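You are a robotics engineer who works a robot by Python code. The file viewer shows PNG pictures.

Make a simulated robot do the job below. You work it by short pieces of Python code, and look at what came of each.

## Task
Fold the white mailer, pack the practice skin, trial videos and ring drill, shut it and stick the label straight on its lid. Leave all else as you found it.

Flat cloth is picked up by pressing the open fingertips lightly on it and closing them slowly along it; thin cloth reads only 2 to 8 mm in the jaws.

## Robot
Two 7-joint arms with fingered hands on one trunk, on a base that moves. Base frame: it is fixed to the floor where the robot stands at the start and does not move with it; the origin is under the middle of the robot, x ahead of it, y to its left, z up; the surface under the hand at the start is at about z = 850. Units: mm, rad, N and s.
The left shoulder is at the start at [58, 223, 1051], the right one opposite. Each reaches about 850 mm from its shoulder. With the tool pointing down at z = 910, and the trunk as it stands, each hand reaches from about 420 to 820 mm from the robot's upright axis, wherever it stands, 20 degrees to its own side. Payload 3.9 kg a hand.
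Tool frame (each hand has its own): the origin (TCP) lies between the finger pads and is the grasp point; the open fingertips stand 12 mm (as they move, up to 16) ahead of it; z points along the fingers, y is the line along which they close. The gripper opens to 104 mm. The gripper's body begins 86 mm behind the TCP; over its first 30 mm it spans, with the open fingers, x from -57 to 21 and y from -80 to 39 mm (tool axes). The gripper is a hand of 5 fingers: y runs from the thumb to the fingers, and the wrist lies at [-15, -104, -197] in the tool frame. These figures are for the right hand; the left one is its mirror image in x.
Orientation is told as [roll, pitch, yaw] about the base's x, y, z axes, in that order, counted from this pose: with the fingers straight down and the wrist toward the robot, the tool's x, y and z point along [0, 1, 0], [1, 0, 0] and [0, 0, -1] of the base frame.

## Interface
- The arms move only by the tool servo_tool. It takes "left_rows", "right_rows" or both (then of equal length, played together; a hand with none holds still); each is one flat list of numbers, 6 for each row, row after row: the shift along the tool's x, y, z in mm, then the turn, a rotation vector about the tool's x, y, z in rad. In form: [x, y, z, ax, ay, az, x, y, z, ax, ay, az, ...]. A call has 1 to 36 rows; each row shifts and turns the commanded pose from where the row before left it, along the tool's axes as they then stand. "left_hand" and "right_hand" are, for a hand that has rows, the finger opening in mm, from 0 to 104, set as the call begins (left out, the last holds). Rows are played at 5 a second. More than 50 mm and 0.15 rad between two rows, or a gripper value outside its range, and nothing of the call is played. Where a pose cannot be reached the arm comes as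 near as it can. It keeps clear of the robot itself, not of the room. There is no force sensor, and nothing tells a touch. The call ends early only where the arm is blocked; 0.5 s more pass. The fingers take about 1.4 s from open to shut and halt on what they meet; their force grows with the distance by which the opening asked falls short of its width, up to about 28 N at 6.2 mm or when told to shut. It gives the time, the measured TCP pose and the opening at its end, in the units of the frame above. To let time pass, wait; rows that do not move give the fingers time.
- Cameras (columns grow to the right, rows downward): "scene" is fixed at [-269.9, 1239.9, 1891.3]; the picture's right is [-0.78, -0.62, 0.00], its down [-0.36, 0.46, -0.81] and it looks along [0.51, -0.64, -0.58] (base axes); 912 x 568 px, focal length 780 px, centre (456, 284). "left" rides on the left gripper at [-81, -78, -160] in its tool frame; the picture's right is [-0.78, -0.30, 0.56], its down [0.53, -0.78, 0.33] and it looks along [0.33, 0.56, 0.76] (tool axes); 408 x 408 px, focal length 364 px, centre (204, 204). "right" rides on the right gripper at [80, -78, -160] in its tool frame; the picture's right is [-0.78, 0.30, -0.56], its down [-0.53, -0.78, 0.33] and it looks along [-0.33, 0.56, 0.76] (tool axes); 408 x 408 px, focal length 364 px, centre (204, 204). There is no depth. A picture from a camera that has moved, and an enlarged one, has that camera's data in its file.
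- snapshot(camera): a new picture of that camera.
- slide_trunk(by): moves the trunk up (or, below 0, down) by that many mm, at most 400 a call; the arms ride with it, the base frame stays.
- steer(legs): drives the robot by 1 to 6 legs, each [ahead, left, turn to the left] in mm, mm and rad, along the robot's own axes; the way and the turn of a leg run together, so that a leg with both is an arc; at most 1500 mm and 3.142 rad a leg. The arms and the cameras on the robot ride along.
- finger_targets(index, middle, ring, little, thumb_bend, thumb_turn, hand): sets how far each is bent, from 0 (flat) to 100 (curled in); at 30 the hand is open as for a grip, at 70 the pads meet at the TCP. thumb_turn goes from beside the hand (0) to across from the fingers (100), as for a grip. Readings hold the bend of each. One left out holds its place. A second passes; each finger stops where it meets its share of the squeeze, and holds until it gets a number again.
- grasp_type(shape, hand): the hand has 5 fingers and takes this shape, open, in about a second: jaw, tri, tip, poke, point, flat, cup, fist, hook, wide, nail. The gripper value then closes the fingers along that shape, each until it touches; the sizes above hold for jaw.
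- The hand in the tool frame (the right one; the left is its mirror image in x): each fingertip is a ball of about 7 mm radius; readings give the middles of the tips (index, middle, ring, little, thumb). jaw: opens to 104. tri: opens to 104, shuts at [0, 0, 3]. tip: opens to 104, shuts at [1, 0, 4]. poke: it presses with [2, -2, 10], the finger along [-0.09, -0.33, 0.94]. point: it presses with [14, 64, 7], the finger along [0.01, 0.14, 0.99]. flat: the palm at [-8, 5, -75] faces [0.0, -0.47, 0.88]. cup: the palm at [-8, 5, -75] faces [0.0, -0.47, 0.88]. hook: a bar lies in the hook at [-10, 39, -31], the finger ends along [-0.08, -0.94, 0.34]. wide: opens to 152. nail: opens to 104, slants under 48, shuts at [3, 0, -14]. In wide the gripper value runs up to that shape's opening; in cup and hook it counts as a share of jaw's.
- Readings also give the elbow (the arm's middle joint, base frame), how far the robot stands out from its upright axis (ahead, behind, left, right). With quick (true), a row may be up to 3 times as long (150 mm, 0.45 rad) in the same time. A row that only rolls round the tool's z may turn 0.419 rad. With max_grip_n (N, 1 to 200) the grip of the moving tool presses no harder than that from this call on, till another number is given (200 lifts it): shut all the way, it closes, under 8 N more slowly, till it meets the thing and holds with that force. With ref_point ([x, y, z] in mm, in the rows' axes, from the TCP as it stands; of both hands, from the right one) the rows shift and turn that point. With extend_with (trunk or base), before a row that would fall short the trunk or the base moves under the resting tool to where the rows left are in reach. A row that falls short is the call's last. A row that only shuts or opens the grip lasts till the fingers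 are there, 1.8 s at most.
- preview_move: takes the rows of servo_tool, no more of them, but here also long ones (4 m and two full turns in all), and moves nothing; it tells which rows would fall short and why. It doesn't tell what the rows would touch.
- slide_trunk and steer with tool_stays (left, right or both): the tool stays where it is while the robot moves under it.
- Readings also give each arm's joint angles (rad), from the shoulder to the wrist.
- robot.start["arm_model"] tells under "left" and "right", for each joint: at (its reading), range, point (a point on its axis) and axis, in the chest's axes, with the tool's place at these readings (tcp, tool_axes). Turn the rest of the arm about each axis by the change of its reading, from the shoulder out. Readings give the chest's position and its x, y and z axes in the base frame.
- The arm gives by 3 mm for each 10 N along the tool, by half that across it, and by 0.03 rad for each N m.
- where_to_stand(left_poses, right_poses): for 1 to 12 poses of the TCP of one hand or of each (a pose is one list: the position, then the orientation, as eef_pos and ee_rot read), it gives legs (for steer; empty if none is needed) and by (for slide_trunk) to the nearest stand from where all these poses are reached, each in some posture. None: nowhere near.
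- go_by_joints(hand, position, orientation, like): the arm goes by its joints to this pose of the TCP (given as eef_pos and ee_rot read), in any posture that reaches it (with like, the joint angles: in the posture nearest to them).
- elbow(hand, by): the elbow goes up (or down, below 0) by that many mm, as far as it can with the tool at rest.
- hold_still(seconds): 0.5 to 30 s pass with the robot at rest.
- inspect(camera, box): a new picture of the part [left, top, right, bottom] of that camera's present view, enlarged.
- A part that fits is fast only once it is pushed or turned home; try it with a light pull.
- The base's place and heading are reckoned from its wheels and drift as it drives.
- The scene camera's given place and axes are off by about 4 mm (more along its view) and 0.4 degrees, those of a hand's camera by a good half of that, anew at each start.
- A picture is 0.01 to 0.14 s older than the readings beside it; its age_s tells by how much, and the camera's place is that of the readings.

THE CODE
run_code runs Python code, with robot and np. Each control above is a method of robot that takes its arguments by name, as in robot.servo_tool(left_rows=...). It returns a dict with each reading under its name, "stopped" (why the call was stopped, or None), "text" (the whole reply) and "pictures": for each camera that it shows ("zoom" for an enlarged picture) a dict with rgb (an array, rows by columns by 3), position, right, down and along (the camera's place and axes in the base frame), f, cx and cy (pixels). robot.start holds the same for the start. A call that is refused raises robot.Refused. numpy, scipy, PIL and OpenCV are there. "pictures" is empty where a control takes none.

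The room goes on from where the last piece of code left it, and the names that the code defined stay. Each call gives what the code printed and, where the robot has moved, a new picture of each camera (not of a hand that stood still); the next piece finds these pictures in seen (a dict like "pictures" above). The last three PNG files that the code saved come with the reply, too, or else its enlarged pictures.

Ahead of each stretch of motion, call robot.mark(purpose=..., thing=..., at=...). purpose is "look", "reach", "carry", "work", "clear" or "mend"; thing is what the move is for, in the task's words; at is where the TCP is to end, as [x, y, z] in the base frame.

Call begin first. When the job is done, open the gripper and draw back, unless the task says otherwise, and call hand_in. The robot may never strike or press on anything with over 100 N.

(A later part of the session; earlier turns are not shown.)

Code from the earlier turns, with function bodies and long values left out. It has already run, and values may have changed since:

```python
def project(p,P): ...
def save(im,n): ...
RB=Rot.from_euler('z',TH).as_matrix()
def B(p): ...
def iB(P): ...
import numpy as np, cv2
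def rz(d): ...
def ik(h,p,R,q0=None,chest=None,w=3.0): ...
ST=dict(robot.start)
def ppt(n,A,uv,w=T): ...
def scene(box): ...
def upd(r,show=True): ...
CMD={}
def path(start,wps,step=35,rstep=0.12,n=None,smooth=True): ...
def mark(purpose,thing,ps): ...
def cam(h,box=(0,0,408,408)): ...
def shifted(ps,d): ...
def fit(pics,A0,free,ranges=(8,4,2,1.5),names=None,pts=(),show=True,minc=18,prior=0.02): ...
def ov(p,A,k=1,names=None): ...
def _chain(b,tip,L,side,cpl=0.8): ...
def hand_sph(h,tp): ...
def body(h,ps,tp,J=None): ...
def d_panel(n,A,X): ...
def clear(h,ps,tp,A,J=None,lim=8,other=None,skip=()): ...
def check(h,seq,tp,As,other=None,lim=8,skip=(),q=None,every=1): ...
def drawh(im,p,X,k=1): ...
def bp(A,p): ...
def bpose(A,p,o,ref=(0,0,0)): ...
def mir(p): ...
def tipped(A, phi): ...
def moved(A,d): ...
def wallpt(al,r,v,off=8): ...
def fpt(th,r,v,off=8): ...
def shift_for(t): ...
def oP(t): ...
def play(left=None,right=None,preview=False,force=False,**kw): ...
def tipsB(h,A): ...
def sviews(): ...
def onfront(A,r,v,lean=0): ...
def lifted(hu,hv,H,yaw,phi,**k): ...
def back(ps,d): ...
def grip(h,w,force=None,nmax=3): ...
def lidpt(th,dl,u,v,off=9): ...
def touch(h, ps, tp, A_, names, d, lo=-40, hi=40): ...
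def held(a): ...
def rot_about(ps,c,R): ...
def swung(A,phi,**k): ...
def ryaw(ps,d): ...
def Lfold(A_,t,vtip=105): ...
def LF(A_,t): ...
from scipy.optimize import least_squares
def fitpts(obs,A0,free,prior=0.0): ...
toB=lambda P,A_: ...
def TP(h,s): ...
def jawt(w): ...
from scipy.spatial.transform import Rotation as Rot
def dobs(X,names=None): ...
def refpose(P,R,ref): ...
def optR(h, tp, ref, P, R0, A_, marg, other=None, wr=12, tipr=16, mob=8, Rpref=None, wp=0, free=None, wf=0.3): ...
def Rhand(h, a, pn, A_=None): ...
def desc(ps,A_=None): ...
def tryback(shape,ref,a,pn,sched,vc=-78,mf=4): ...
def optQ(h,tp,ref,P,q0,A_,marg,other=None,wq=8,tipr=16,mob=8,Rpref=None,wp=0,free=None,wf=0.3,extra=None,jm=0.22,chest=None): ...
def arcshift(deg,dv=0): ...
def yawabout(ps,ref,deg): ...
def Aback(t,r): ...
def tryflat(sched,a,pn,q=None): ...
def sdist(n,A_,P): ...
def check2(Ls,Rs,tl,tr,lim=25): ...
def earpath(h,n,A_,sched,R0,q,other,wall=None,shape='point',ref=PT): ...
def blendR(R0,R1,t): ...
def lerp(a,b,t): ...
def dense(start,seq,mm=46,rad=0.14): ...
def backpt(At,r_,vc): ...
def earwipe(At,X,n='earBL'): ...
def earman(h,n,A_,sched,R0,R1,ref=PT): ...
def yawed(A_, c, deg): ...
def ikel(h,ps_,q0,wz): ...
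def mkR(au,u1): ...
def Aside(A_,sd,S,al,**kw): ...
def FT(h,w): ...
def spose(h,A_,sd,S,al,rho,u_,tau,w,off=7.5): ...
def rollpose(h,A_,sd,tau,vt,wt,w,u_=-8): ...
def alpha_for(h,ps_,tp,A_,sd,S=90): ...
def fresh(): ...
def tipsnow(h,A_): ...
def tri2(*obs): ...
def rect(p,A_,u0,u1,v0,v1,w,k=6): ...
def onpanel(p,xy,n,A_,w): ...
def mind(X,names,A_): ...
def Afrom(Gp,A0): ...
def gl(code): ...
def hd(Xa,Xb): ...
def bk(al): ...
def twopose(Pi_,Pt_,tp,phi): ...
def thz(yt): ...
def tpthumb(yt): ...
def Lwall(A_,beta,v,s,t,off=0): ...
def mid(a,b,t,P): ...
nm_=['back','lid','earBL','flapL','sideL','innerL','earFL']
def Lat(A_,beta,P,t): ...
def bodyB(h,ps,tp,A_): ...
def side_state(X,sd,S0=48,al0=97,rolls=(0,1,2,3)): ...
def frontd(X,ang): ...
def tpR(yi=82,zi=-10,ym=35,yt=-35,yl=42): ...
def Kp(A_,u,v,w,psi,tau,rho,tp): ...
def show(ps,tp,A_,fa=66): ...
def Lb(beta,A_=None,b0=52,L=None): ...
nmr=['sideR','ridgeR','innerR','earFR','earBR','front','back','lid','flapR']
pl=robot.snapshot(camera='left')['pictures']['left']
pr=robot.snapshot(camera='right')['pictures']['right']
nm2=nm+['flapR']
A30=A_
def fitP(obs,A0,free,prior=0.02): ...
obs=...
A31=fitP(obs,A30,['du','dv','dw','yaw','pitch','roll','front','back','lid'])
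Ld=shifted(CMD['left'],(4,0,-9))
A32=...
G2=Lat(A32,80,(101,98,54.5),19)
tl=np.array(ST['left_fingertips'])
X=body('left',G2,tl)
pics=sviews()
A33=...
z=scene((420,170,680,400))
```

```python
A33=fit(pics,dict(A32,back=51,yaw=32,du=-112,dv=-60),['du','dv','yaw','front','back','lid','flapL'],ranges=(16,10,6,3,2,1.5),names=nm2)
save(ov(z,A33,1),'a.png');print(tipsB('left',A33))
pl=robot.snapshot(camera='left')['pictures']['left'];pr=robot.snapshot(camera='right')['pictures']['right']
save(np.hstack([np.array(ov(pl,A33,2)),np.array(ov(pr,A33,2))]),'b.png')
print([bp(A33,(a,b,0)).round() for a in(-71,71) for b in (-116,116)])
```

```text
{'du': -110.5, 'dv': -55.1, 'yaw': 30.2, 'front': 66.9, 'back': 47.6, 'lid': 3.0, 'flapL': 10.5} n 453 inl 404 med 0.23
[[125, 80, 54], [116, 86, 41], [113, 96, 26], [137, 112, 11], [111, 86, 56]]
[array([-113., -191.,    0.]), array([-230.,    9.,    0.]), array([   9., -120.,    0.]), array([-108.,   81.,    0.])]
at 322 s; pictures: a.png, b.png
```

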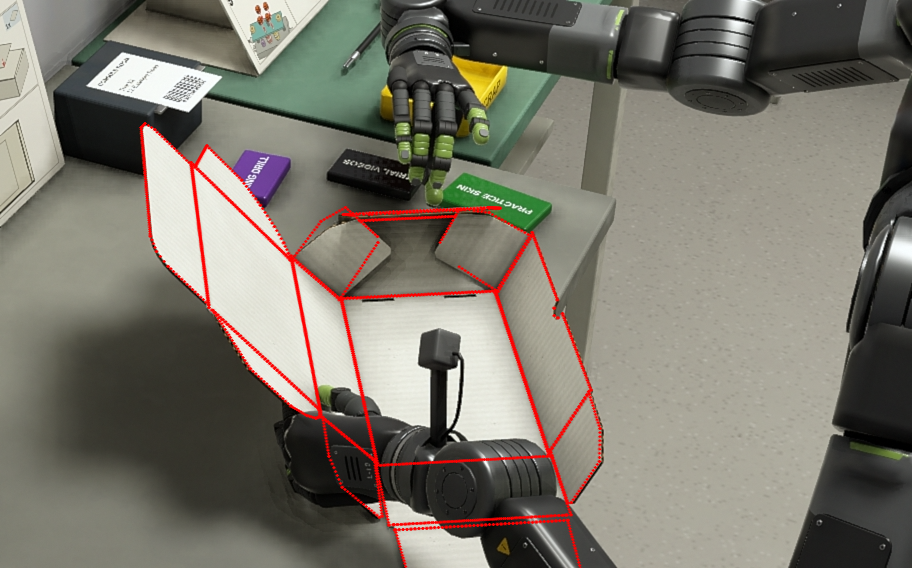

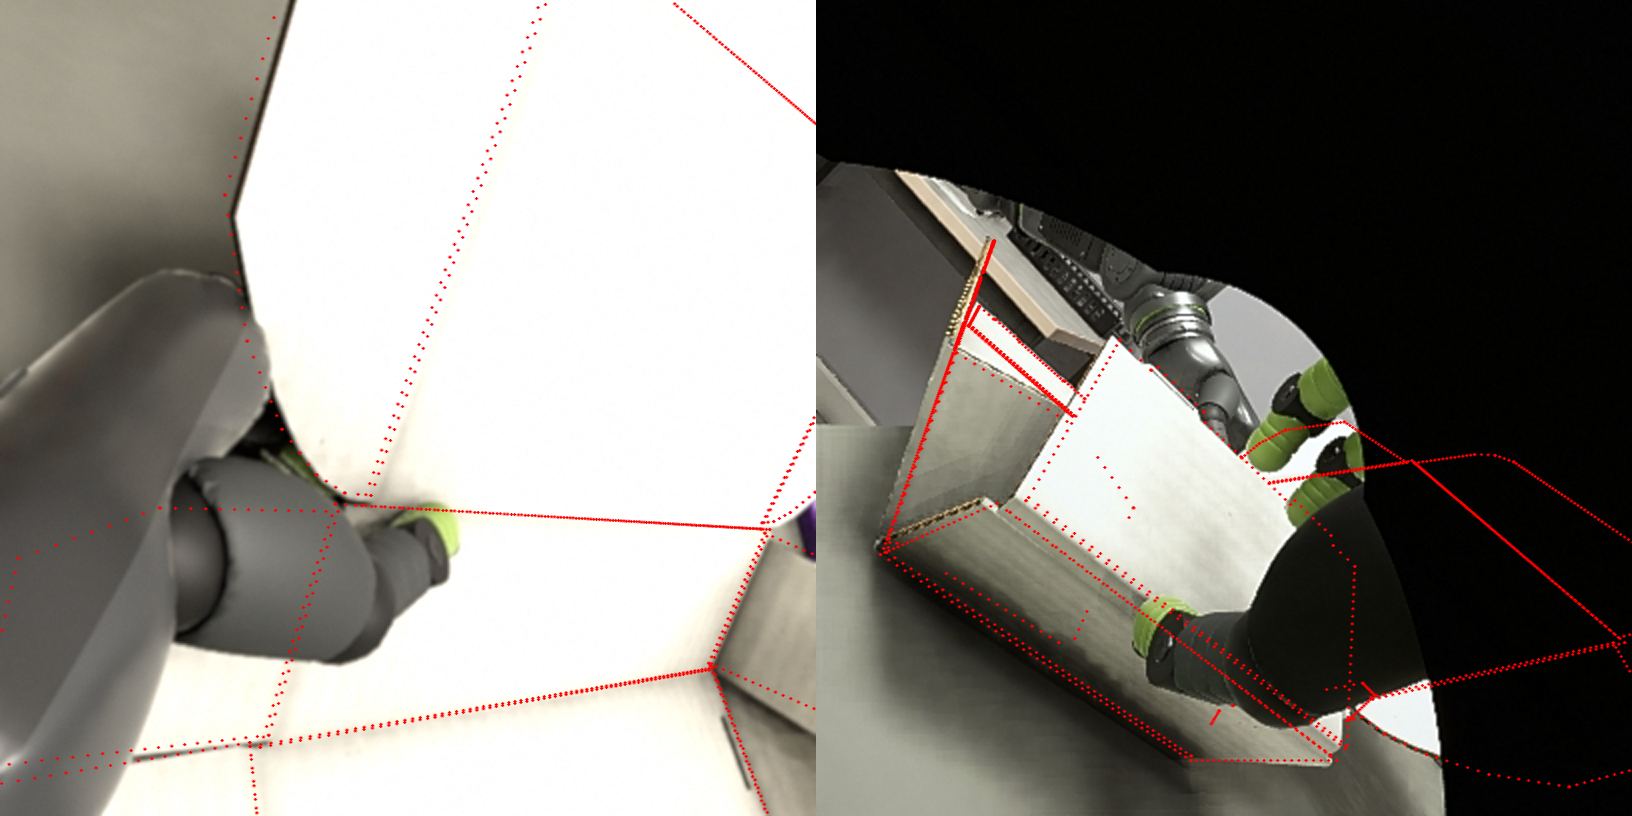

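```python
Lc=CMD['left'];tl=np.array(ST['left_fingertips'])
def wallP(A_,b,s,v): return bp(A_,(71.5+s*np.cos(np.radians(b)),v,1.8+s*np.sin(np.radians(b))))
cR=bp(A33,(20,-70,0))
def yawedA(A_,c,d):
    p=np.array([A_['du'],A_['dv'],0])-c;p=rz(d)@p+c
    return dict(A_,du=p[0],dv=p[1],yaw=A_['yaw']+d)
A34=yawedA(A33,cR,-9);A34['du']+=4
print({k:round(A34[k],1) for k in('du','dv','yaw')})
refL=Lc[1].T@(B(wallP(A33,47.6,66,86))-Lc[0]);print(refL)
RrelL=(RB@rz(A33['yaw'])).T@Lc[1]
def Lw(A_,b,bh,bias):
    R=RB@rz(A_['yaw'])@Rot.from_rotvec(np.array([0,-1.,0])*np.radians(bh-80)).as_matrix()@RrelL
    return refpose(wallP(A_,b,66-bias,86),R,refL)
D=Lw(A34,47.6,80,0)
seq=path(Lc,[D],n=4)+[Lw(A34,53,84,1.5),Lw(A34,59,88,3),Lw(A34,65,92,4),Lw(A34,69,95,4),Lw(A34,70,96,4)]
q=np.array(ST['left_joint angles'])
for ps in seq+[Lw(A34,90,110,4)]:
    q,e,J=ik('left',ps[0],ps[1],q0=q);X=body('left',ps,tl,J)
    print(q.round(2),round(e,2),{k:int(v) for k,v in mind(X,['earFL','sideL','innerL'],A34).items()},int(dobs(X).min()))
mark('work','white mailer back wall',seq[-1])
play(left=seq)
print(ST['left_bend'],ST['left_fingertips'])
pics=sviews();z=scene((420,170,680,400))
A35=fit(pics,dict(A34,back=68),['du','dv','yaw','front','back','lid','flapL'],ranges=(16,10,6,3,2,1.5),names=nm2)
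save(ov(z,A35,1),'a.png');print(tipsB('left',A35))
```

```text
{'du': np.float64(-98.0), 'dv': np.float64(-47.5), 'yaw': np.float64(21.2)}
[2.52603868 6.74599913 1.36729831]
[ 0.03  0.67 -0.36  2.08  0.43 -0.57  1.73] 0.01 {'earFL': 87, 'sideL': 23, 'innerL': 24} 4
[ 0.06  0.67 -0.35  2.03  0.56 -0.56  1.61] 0.0 {'earFL': 96, 'sideL': 26, 'innerL': 28} 4
[ 0.11  0.68 -0.37  1.99  0.67 -0.54  1.52] 0.0 {'earFL': 105, 'sideL': 32, 'innerL': 34} 4
[ 0.16  0.7  -0.4   1.94  0.78 -0.53  1.43] 0.0 {'earFL': 115, 'sideL': 38, 'innerL': 40} 4
[ 0.11  0.67 -0.37  1.97  0.73 -0.5   1.38] 0.0 {'earFL': 106, 'sideL': 37, 'innerL': 39} 8
[ 0.07  0.65 -0.34  1.99  0.69 -0.46  1.34] 0.0 {'earFL': 97, 'sideL': 35, 'innerL': 37} 12
[ 0.03  0.63 -0.33  2.    0.65 -0.41  1.29] 0.0 {'earFL': 89, 'sideL': 35, 'innerL': 37} 16
[ 0.01  0.62 -0.32  2.01  0.62 -0.38  1.26] 0.0 {'earFL': 84, 'sideL': 35, 'innerL': 37} 19
[-0.    0.61 -0.32  2.01  0.61 -0.36  1.24] 0.0 {'earFL': 82, 'sideL': 35, 'innerL': 37} 20
[-0.1   0.58 -0.32  2.03  0.48 -0.15  1.11] 0.0 {'earFL': 59, 'sideL': 35, 'innerL': 26} 32
NOTE ["left joints allow a turn about the tool's z of: [5.76, -2.443]"]
t 324.5
left [-49.1  63.8  63.8] fingers 1.1  err [ 0.3 -0.3  1.6] [0.3 0.  0. ] q [ 0.07  0.74 -0.46  2.03  0.27 -0.31  1.68] elb [-472.  374.   91.]
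right [ -46.8 -214.1   84.5] fingers 109.3  err [ 1.8  0.8 -1.1] [0.2 0.1 0.2] q [ 0.94  0.44 -0.61  0.82  2.17 -1.92 -1.81] elb [-252. -417.  168.]
[61.0, 69.0, 69.0, 52.0, 75.0, 100.0] [[-5.5, 15.7, 5.6], [10.6, 8.2, 4.5], [28.1, 8.3, -0.3], [43.4, 33.8, -11.9], [-2.9, -0.2, -1.2]]
{'du': -105.6, 'dv': -50.1, 'yaw': 21.0, 'front': 66.2, 'back': 64.0, 'lid': 2.9, 'flapL': 11.4} n 426 inl 388 med 0.23
[[109, 79, 69], [103, 85, 53], [105, 96, 38], [131, 112, 31], [93, 86, 67]]
at 325 s; pictures: scene, left, a.png
```

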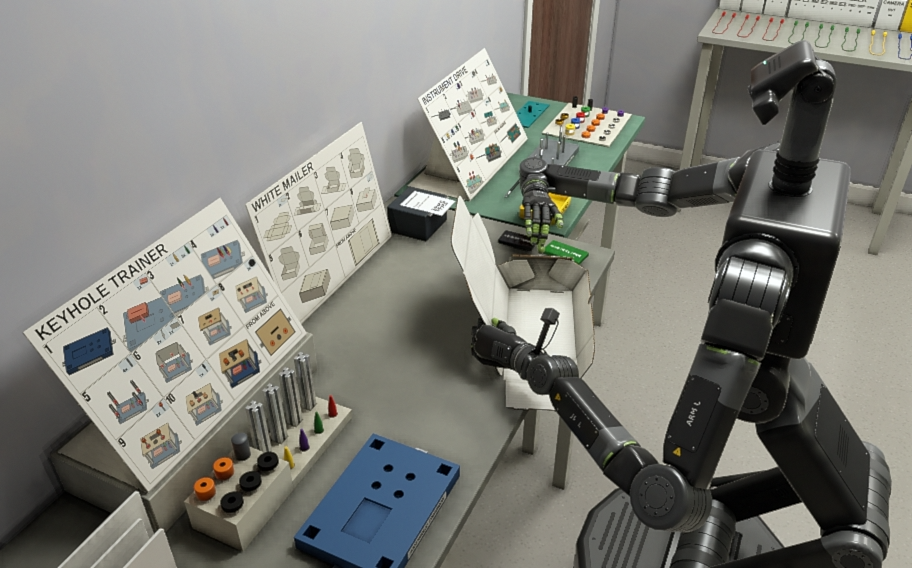

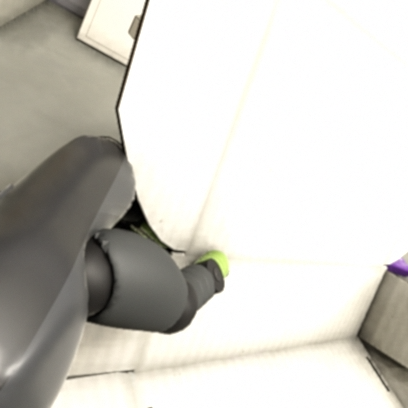

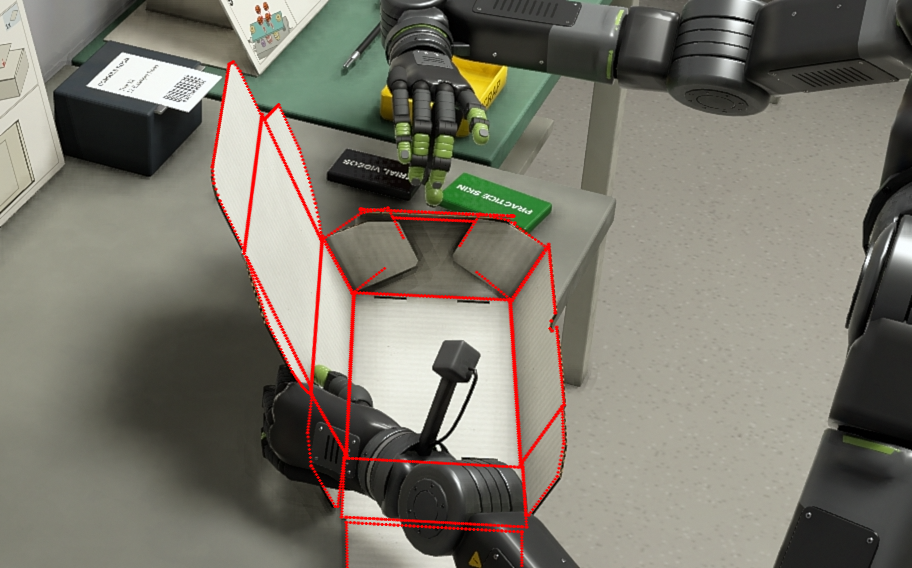

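```python
def wallF(A_,b): return bp(A_,(71.5,0,1.8)),rz(A_['yaw'])@Rot.from_rotvec(np.array([0,-1.,0])*np.radians(b)).as_matrix()
def mkrig(A_,b,L):
    c,R=wallF(A_,b);return R.T@(iB(L[0])-c),R.T@RB.T@L[1]
RIG=mkrig(A35,64,CMD['left'])
def Lrig(A_,b):
    c,R=wallF(A_,b);return (B(c+R@RIG[0]),RB@R@RIG[1])
A36=dict(A35,du=-92,dv=-48,yaw=21)
q=np.array(ST['left_joint angles']);tl=np.array(ST['left_fingertips'])
for b in (64,72,80,90,93):
    ps=Lrig(A36,b);q,e,J=ik('left',ps[0],ps[1],q0=q);X=body('left',ps,tl,J)
    print(b,q.round(2),round(e,2),{k:int(v) for k,v in mind(X,['earFL','front','sideL','innerL'],A36).items()},int(dobs(X).min()),iB(J[3]).round())
print(play(left=dense(CMD['left'],[Lrig(A36,b) for b in range(66,95,4)]),preview=True))
pr=robot.snapshot(camera='right')['pictures']['right']
A35r=fit([pr]+pics,dict(A35,sideR=50,ridgeR=30,innerR=67,earBR=68,earFR=62),['sideR','ridgeR','innerR','earBR','earFR'],ranges=(8,5,3,2),names=['sideR','innerR','ridgeR','earBR','earFR'])
save(ov(pr,A35r,2),'b.png');print(tipsB('right',A35r),ST['right_fingertips'],ST['right_bend'])
```

```text
64 [ 0.1   0.73 -0.46  1.97  0.38 -0.29  1.59] 0.0 {'earFL': 86, 'front': 127, 'sideL': 37, 'innerL': 38} 20 [-462.  368.   92.]
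72 [ 0.03  0.66 -0.41  1.98  0.31 -0.21  1.47] 0.0 {'earFL': 74, 'front': 117, 'sideL': 37, 'innerL': 38} 28 [-480.  353.   78.]
80 [-0.03  0.61 -0.37  1.97  0.25 -0.1   1.36] 0.0 {'earFL': 65, 'front': 108, 'sideL': 36, 'innerL': 24} 32 [-496.  340.   68.]
90 [-0.08  0.56 -0.35  1.94  0.17  0.06  1.24] 0.0 {'earFL': 54, 'front': 98, 'sideL': 26, 'innerL': 4} 21 [-511.  326.   59.]
93 [-0.09  0.55 -0.35  1.93  0.16  0.11  1.2 ] 0.0 {'earFL': 51, 'front': 94, 'sideL': 22, 'innerL': -1} 18 [-515.  322.   57.]
PREVIEW: every row is in reach

True
{'sideR': 49.4, 'ridgeR': 18.8, 'innerR': 78.7, 'earBR': 81.6, 'earFR': 66.2} n 151 inl 134 med 0.21
[[-35, -127, 167], [0, -144, 111], [19, -154, 108], [30, -150, 130], [-2, -188, 63]] [[11.9, 96.4, -23.7], [-10.7, 38.3, 4.3], [-27.8, 25.7, 0.0], [-43.6, 42.1, -11.1], [3.0, -25.1, 4.8]] [1.0, 46.0, 56.0, 44.0, 47.0, 99.0]
at 325 s; pictures: scene, b.png
```

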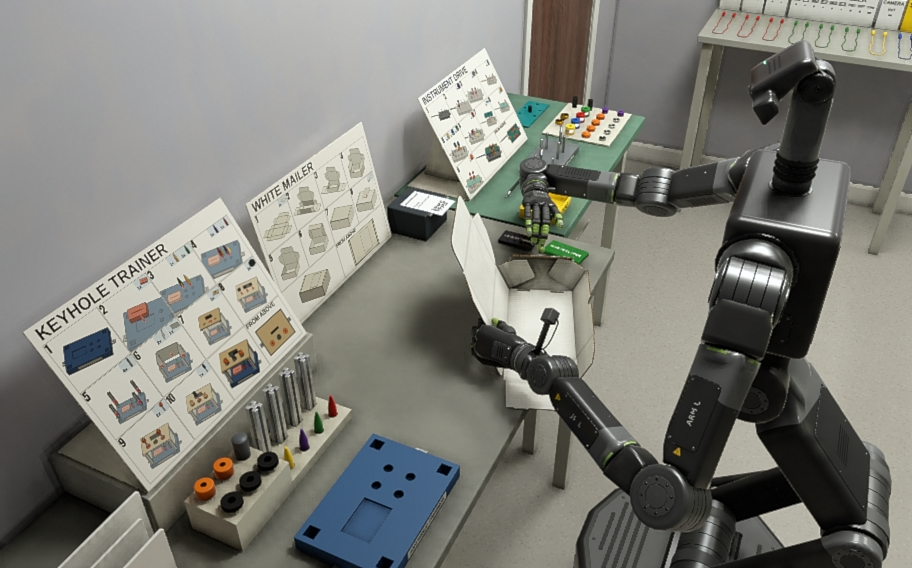

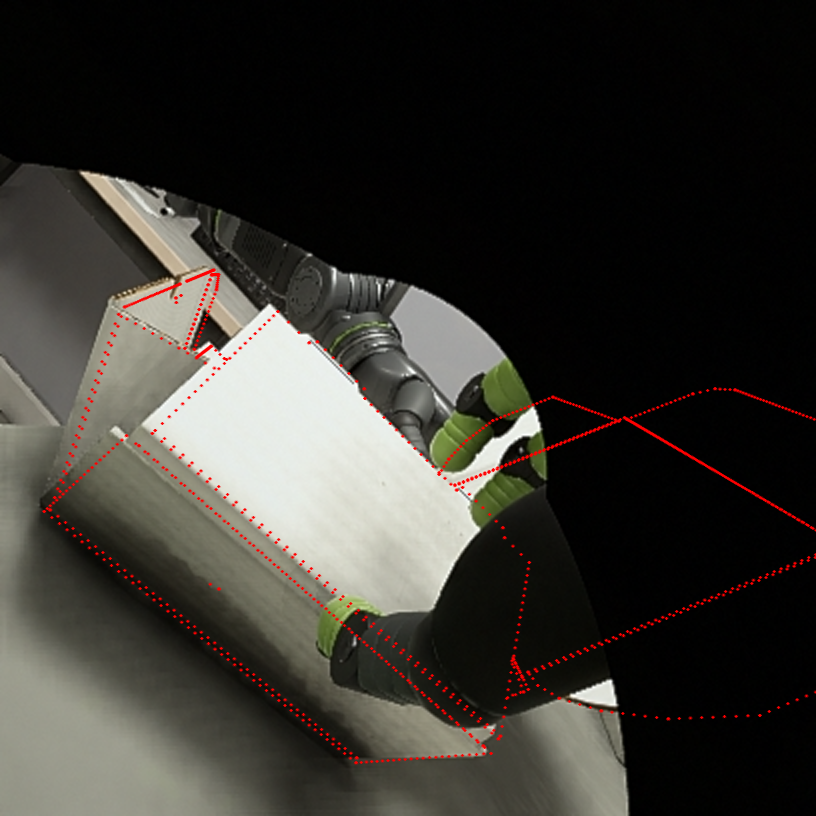

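```python
tp=np.array(ST['right_fingertips'])
for k in [(-20,-163,42,0,50,-10),(-22,-150,48,0,52,-10),(-26,-136,53,3,48,-10),(-32,-127,52,8,40,-12),(-38,-125,46,16,28,-16),(-42,-124,40,22,16,-20),(-43,-124,35,23,6,-20),(-43,-124,31,23,-2,-20),(-43,-124,30,23,-5,-20)]:
    print(k);show(Kp(A36,*k,tp),tp,A36)
for fa,k in [(80,(-43,-124,30,23,-4,0)),(85,(-43,-124,30,18,-4,0)),(90,(-43,-124,30,14,-4,0)),(90,(-36,-124,30,18,-4,0))]:
    print(fa,k);show(Kp(A36,*k,tp),tp,A36,fa)
save(np.zeros((8,8,3),np.uint8),'n.png')
```

```text
(-20, -163, 42, 0, 50, -10)
TCP [ -21. -151.   64.] S 49.0 inner from vert 119.5 (1, -14, 49) | idx tip [ -48. -107.  150.] nn -82 al 126 dmin 87 | mid [ -15. -123.   93.] d 81 nnmax -89 | lid 48 obs 32
(-22, -150, 48, 0, 52, -10)
TCP [ -23. -138.   71.] S 62.5 inner from vert 110.5 None | idx tip [-50. -98. 158.] nn -83 al 134 dmin 89 | mid [ -17. -111.  100.] d 82 nnmax -89 | lid 50 obs 37
(-26, -136, 53, 3, 48, -10)
TCP [ -28. -123.   75.] S 78.0 inner from vert 95.0 None | idx tip [-57. -77. 159.] nn -77 al 138 dmin 86 | mid [-23. -94. 102.] d 77 nnmax -85 | lid 49 obs 43
(-32, -127, 52, 8, 40, -12)
TCP [ -35. -111.   72.] S 88.0 inner from vert 85.0 None | idx tip [-72. -57. 148.] nn -59 al 134 dmin 76 | mid [-34. -79.  95.] d 64 nnmax -72 | lid 55 obs 42
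(-38, -125, 46, 16, 28, -16)
TCP [ -45. -106.   62.] S 90.0 inner from vert 82.0 (1, -48, 40) | idx tip [-94. -43. 123.] nn -29 al 119 dmin 48 | mid [-49. -70.  79.] d 44 nnmax -52 | lid 68 obs 36
(-42, -124, 40, 22, 16, -20)
TCP [ -52. -103.   52.] S 91.5 inner from vert 62.0 (1, -58, 45) | idx tip [-110.  -34.   94.] nn -3 al 100 dmin 21 | mid [-59. -65.  62.] d 26 nnmax -34 | lid 76 obs 30
(-43, -124, 35, 23, 6, -20)
TCP [ -52. -101.   43.] S 91.5 inner from vert 50.0 (1, -58, 54) | idx tip [-110.  -24.   71.] nn 7 al 78 dmin 2 | mid [-58. -62.  46.] d 19 nnmax -27 | lid 84 obs 25
(-43, -124, 31, 23, -2, -20)
TCP [ -52. -100.   36.] S 92.0 inner from vert 42.0 (1, -55, 62) | idx tip [-106.  -18.   51.] nn 12 al 59 dmin -8 | mid [-55. -60.  34.] d 15 nnmax -24 | lid 92 obs 21
(-43, -124, 30, 23, -5, -20)
TCP [ -51. -100.   33.] S 92.0 inner from vert 39.5 (1, -54, 64) | idx tip [-105.  -16.   44.] nn 13 al 52 dmin -8 | mid [-54. -60.  30.] d 14 nnmax -23 | lid 95 obs 20
80 (-43, -124, 30, 23, -4, 0)
TCP [-50. -99.  33.] S 92.0 inner from vert 37.0 (2, -34, 60) | idx tip [-99. -14.  50.] nn 19 al 52 dmin -7 | mid [-55. -60.  26.] d 9 nnmax -17 | lid 40 obs 18
85 (-43, -124, 30, 18, -4, 0)
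TCP [-48. -99.  33.] S 92.0 inner from vert 36.5 (2, -29, 59) | idx tip [-90. -10.  50.] nn 14 al 50 dmin -8 | mid [-50. -60.  26.] d 11 nnmax -21 | lid 45 obs 18
90 (-43, -124, 30, 14, -4, 0)
TCP [-46. -99.  33.] S 92.0 inner from vert 35.5 (2, -25, 58) | idx tip [-81.  -7.  50.] nn 10 al 48 dmin -8 | mid [-45. -59.  26.] d 12 nnmax -22 | lid 49 obs 18
90 (-36, -124, 30, 18, -4, 0)
TCP [-41. -99.  33.] S 92.0 inner from vert 36.5 (2, -22, 59) | idx tip [-83. -10.  50.] nn 11 al 48 dmin -8 | mid [-43. -60.  26.] d 13 nnmax -23 | lid 39 obs 18
at 325 s; pictures: n.png
```

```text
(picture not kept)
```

```python
for k in [(-46,-124,38,28,12,-22),(-46,-124,34,29,5,-22),(-46,-124,31,29,0,-22),(-46,-124,31,31,0,-20),(-48,-124,31,28,0,-20),(-44,-124,31,32,0,-20),(-46,-124,29,30,2,-20)]:
    print(k);show(Kp(A36,*k,tp),tp,A36)
def wallang(X):
    for a in np.arange(60,100,0.5):
        d,nn,al=frontd(X,a);ix=X[:,4]==0
        if (np.where(nn[ix]>0,d[ix],np.where(al[ix]<75,-1,d[ix]))>=0).all(): return a
for k in [(-46,-124,30,30,0,-10),(-46,-124,30,30,0,0),(-46,-124,30,25,0,0),(-46,-124,30,20,0,0),(-46,-124,30,25,0,6),(-40,-124,30,25,0,0)]:
    o=[]
    for yi,zi,xi in((96,-24,12),(80,-8,9),(59,3,6),(40,5,6)):
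        t2=tp.copy();t2[0]=[xi,yi,zi];X=bodyB('right',Kp(A36,*k,t2),t2,A36);a=wallang(X);d,nn,al=frontd(X,a);mi=X[:,4]==1
        o.append((float(a),int(np.min(np.where(nn[mi]>0,-abs(nn[mi])-8,d[mi])[al[mi]<80]))))
    print(k,o)
save(np.zeros((8,8,3),np.uint8),'n.png')
```

```text
(-46, -124, 38, 28, 12, -22)
TCP [ -58. -104.   48.] S 91.5 inner from vert 55.5 (1, -68, 46) | idx tip [-124.  -38.   84.] nn 14 al 96 dmin 20 | mid [-68. -66.  56.] d 13 nnmax -21 | lid 80 obs 28
(-46, -124, 34, 29, 5, -22)
TCP [ -58. -102.   42.] S 91.5 inner from vert 47.5 (1, -67, 53) | idx tip [-123.  -31.   67.] nn 21 al 81 dmin 10 | mid [-67. -64.  45.] d 8 nnmax -17 | lid 87 obs 24
(-46, -124, 31, 29, 0, -22)
TCP [ -57. -102.   37.] S 92.0 inner from vert 42.0 (1, -65, 58) | idx tip [-121.  -27.   54.] nn 24 al 68 dmin 4 | mid [-66. -62.  37.] d 5 nnmax -14 | lid 93 obs 21
(-46, -124, 31, 31, 0, -20)
TCP [ -58. -102.   37.] S 92.0 inner from vert 41.5 (1, -67, 58) | idx tip [-124.  -29.   55.] nn 27 al 70 dmin 5 | mid [-68. -63.  36.] d 4 nnmax -12 | lid 87 obs 21
(-48, -124, 31, 28, 0, -20)
TCP [ -59. -101.   37.] S 92.0 inner from vert 42.0 (1, -66, 59) | idx tip [-121.  -25.   55.] nn 24 al 69 dmin 4 | mid [-67. -62.  36.] d 5 nnmax -14 | lid 92 obs 21
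(-44, -124, 31, 32, 0, -20)
TCP [ -56. -102.   37.] S 92.0 inner from vert 41.0 (1, -66, 58) | idx tip [-124.  -31.   55.] nn 26 al 70 dmin 4 | mid [-67. -64.  36.] d 5 nnmax -13 | lid 84 obs 21
(-46, -124, 29, 30, 2, -20)
TCP [ -58. -102.   35.] S 92.0 inner from vert 41.5 (1, -67, 58) | idx tip [-123.  -29.   57.] nn 25 al 71 dmin 5 | mid [-67. -63.  36.] d 5 nnmax -13 | lid 85 obs 19
(-46, -124, 30, 30, 0, -10) [(66.0, 6), (73.0, 1), (80.0, -6), (86.5, -12)]
(-46, -124, 30, 30, 0, 0) [(72.0, 3), (78.0, 0), (85.5, -7), (87.5, -8)]
(-46, -124, 30, 25, 0, 0) [(79.5, 4), (84.0, 1), (90.0, -6), (96.5, -11)]
Traceback (most recent call last):
  File "code271", line 10, in <module>
    t2=tp.copy();t2[0]=[xi,yi,zi];X=bodyB('right',Kp(A36,*k,t2),t2,A36);a=wallang(X);d,nn,al=frontd(X,a);mi=X[:,4]==1
                                                                                             ~~~~~~^^^^^
  File "code257", line 26, in frontd
    a=np.radians(ang);o=-X[:,0]-71.5;w=X[:,2]-1.8
TypeError: loop of ufunc does not support argument 0 of type NoneType which has no callable radians method
at 325 s; pictures: none, as the robot has not moved
```

```python
keys=[(-16,-184,54,0,47,-10),(-20,-178,44,0,48,-10),(-20,-168,42,0,50,-10),(-21,-158,44,0,51,-10),(-22,-149,48,0,52,-10),(-24,-142,51,1,50,-10),(-27,-135,53,4,47,-11),(-31,-129,52,8,42,-12),(-35,-126,50,12,36,-14),(-39,-125,47,17,29,-17),(-42,-124,44,22,23,-19),(-45,-124,41,26,17,-21),(-46,-124,38,28,12,-22)]
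Rs=[Kp(A36,*k,tp) for k in keys]
bs=[66,69,71,73,75,78,82,86,89,90,90,90,90]
Ls=[Lrig(dict(A36,du=A35['du']+(A36['du']-A35['du'])*min(1,(i+1)/3),dv=A35['dv']+(A36['dv']-A35['dv'])*min(1,(i+1)/3)),b) for i,b in enumerate(bs)]
print([len(dense(a,[b],rad=0.149)) for a,b in zip([CMD['right']]+Rs,Rs)])
check2(Ls,Rs,tl,tp)
for ps in Rs[:3]:
    X=body('right',ps,tp);print([int(x) for x in mind(X,nmr,dict(A35r,du=-92,dv=-48,yaw=21)).values()],int(dobs(X).min()))
print(play(left=Ls,right=Rs,preview=True))
```

```text
[1, 1, 1, 1, 1, 1, 1, 1, 1, 1, 1, 1, 1]
hands apart [235, 229, 221, 213, 206, 197, 186, 175, 168, 165, 164, 164, 162]
[12, 11, 11, 28, 37, 91, 98, 99, 90] 44
[10, 10, 3, 19, 33, 82, 95, 98, 91] 34
[4, 5, -1, 19, 28, 74, 93, 95, 90] 32
PREVIEW: every row is in reach

True
at 325 s; pictures: scene
```

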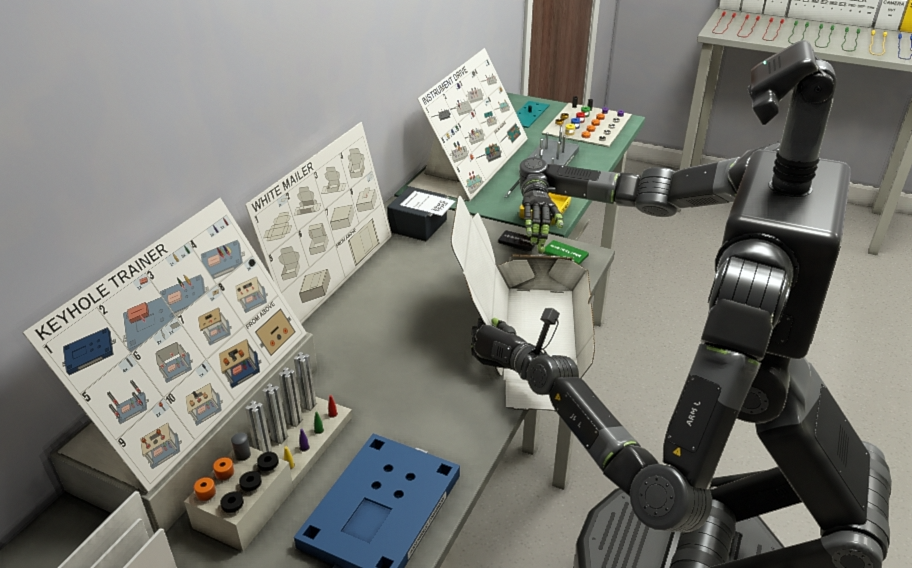

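```python
mark('work','white mailer right side',Rs[-1])
play(left=Ls,right=Rs)
print(ST['left_bend'],ST['left_fingertips']);print(ST['right_bend'],ST['right_fingertips'])
pics=sviews();z=scene((420,170,680,400))
A37=fit(pics,dict(A36,back=89,sideR=90,ridgeR=40,innerR=85,earBR=90,earFR=88),['du','dv','yaw','front','back','lid','flapL'],ranges=(12,8,5,3,2,1.5),names=nm2)
save(ov(z,A37,1),'a.png');print(tipsB('right',A37))
save(scene((470,200,610,290))['rgb'],'b.png')
```

```text
NOTE ["left joints allow a turn about the tool's z of: [5.061, -2.793]", "right joints allow a turn about the tool's z of: [3.316, -1.571]"]
t 327.6
left [-63.9  56.7  68.2] fingers 4.4  err [-1.3  0.6  2.6] [-0.2 -0.3 -0.3] q [-0.08  0.55 -0.34  1.95 -0.03  0.05  1.44] elb [-512.  327.   59.]
right [-104.6 -160.2   72.6] fingers 109.7  err [ 4.3  5.3 24.3] [ 4. -0. -1.] q [ 0.83  0.57 -0.7   1.53  1.87 -1.67 -1.83] elb [-283. -451.  152.]
[63.0, 70.0, 69.0, 52.0, 72.0, 100.0] [[-6.0, 14.4, 5.7], [10.8, 6.9, 3.5], [28.1, 8.3, -0.3], [43.4, 33.8, -11.9], [0.5, -3.8, 1.8]]
[1.0, 47.0, 56.0, 44.0, 52.0, 99.0] [[11.8, 95.5, -25.0], [-20.3, 38.2, 0.2], [-27.0, 25.0, 0.0], [-43.6, 42.1, -11.1], [1.5, -24.5, 2.8]]
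{'du': -102.9, 'dv': -43.8, 'yaw': 16.8, 'front': 66.9, 'back': 78.1, 'lid': 18.3, 'flapL': 22.7} n 253 inl 220 med 0.32
[[-105, -52, 112], [-41, -72, 90], [-29, -79, 90], [-28, -63, 111], [-22, -129, 64]]
at 328 s; pictures: scene, right, left, a.png, b.png
```

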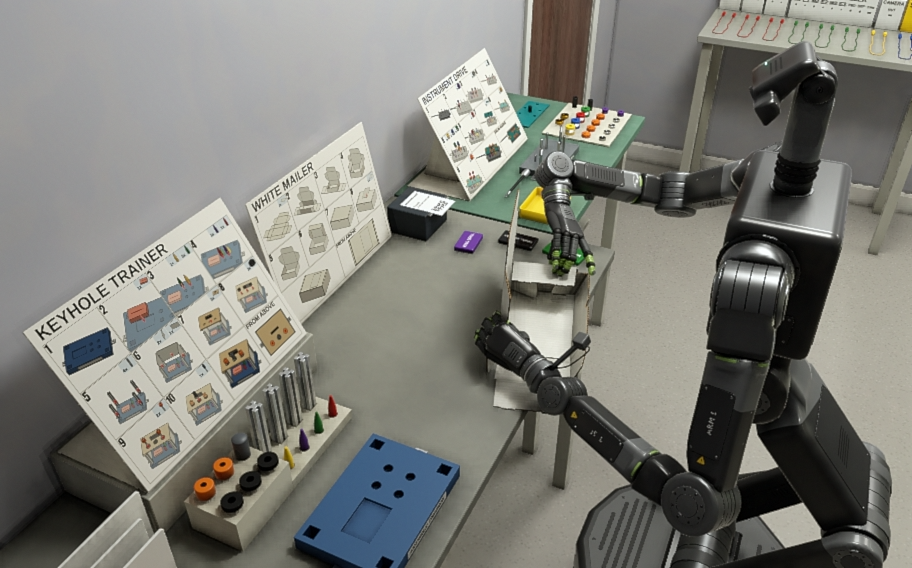

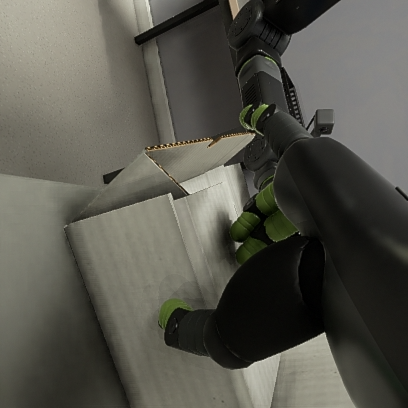

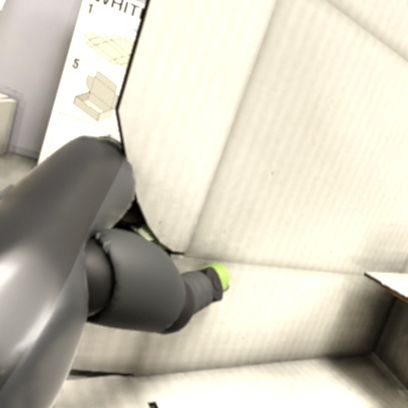

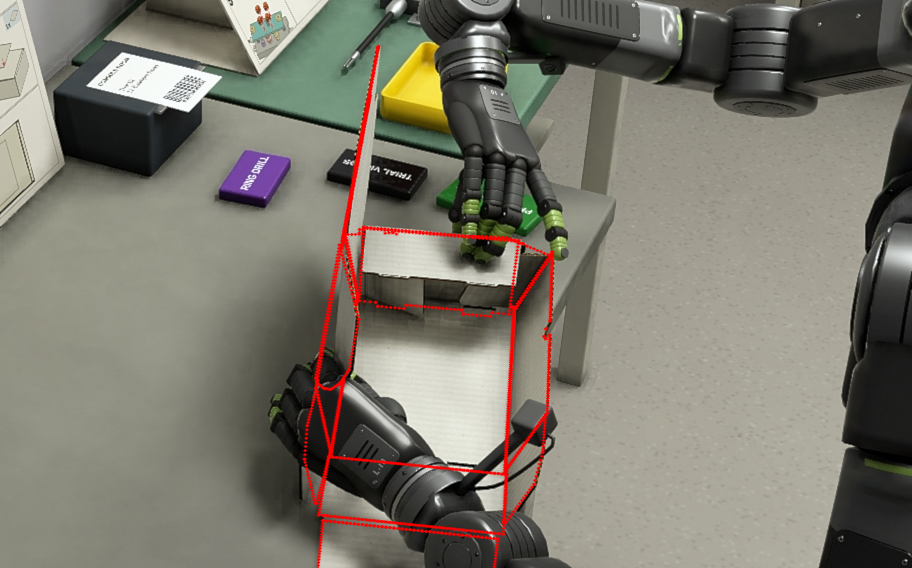

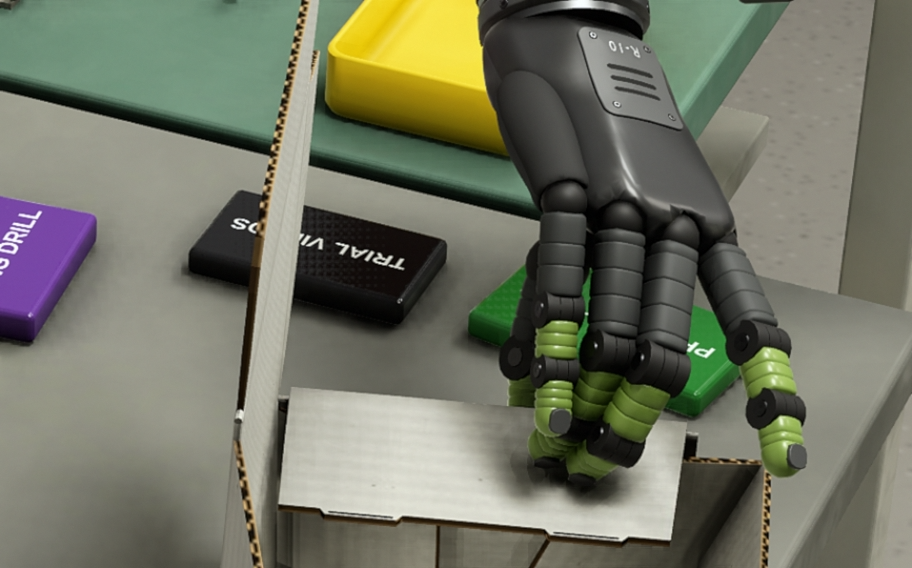

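```python
Rm=shifted(CMD['right'],(1,2,31))
mark('mend','white mailer right side',Rm)
play(right=[Rm])
print(ST['left_bend'],ST['left_fingertips']);print(ST['right_bend'],ST['right_fingertips'])
pics=sviews();z=scene((420,170,680,400))
A37=fit(pics,dict(A37,sideR=90,ridgeR=5,innerR=85),['du','dv','yaw','front','back','lid','flapL'],ranges=(8,5,3,2,1.5),names=nm2)
save(ov(z,A37,1),'a.png');print(tipsB('right',A37))
save(scene((490,240,600,310))['rgb'],'b.png')
save(np.hstack([cam('left',(300,220,408,400))['rgb'],cam('right',(40,110,280,350))['rgb']]) if False else cam('right',(40,110,280,350))['rgb'],'c.png')
```

```text
NOTE ["right joints allow a turn about the tool's z of: [3.142, -1.745]"]
t 328.3
left [-64.1  56.7  68.1] fingers 3.9  err [-1.5  0.7  2.5] [-0.2 -0.3 -0.2] q [-0.08  0.56 -0.34  1.95 -0.03  0.05  1.44] elb [-512.  326.   57.]
right [-105.1 -161.1   83.9] fingers 109.7  err [2.7 2.4 4.6] [1.  0.1 0. ] q [ 0.87  0.56 -0.71  1.55  1.86 -1.71 -1.77] elb [-278. -449.  160.]
[63.0, 70.0, 69.0, 52.0, 72.0, 100.0] [[-6.0, 14.4, 5.7], [10.8, 6.9, 3.5], [28.1, 8.3, -0.3], [43.4, 33.8, -11.9], [0.5, -3.8, 1.8]]
[1.0, 48.0, 56.0, 44.0, 52.0, 99.0] [[11.8, 95.5, -25.0], [-13.7, 34.1, 6.9], [-28.6, 26.0, -0.1], [-43.6, 42.1, -11.1], [1.5, -24.5, 2.8]]
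{'du': -104.4, 'dv': -44.2, 'yaw': 16.3, 'front': 66.4, 'back': 75.2, 'lid': 22.2, 'flapL': 25.1} n 242 inl 211 med 0.28
[[-105, -53, 121], [-42, -76, 90], [-27, -78, 100], [-27, -62, 119], [-20, -131, 76]]
at 328 s; pictures: scene, right, a.png, b.png, c.png
```

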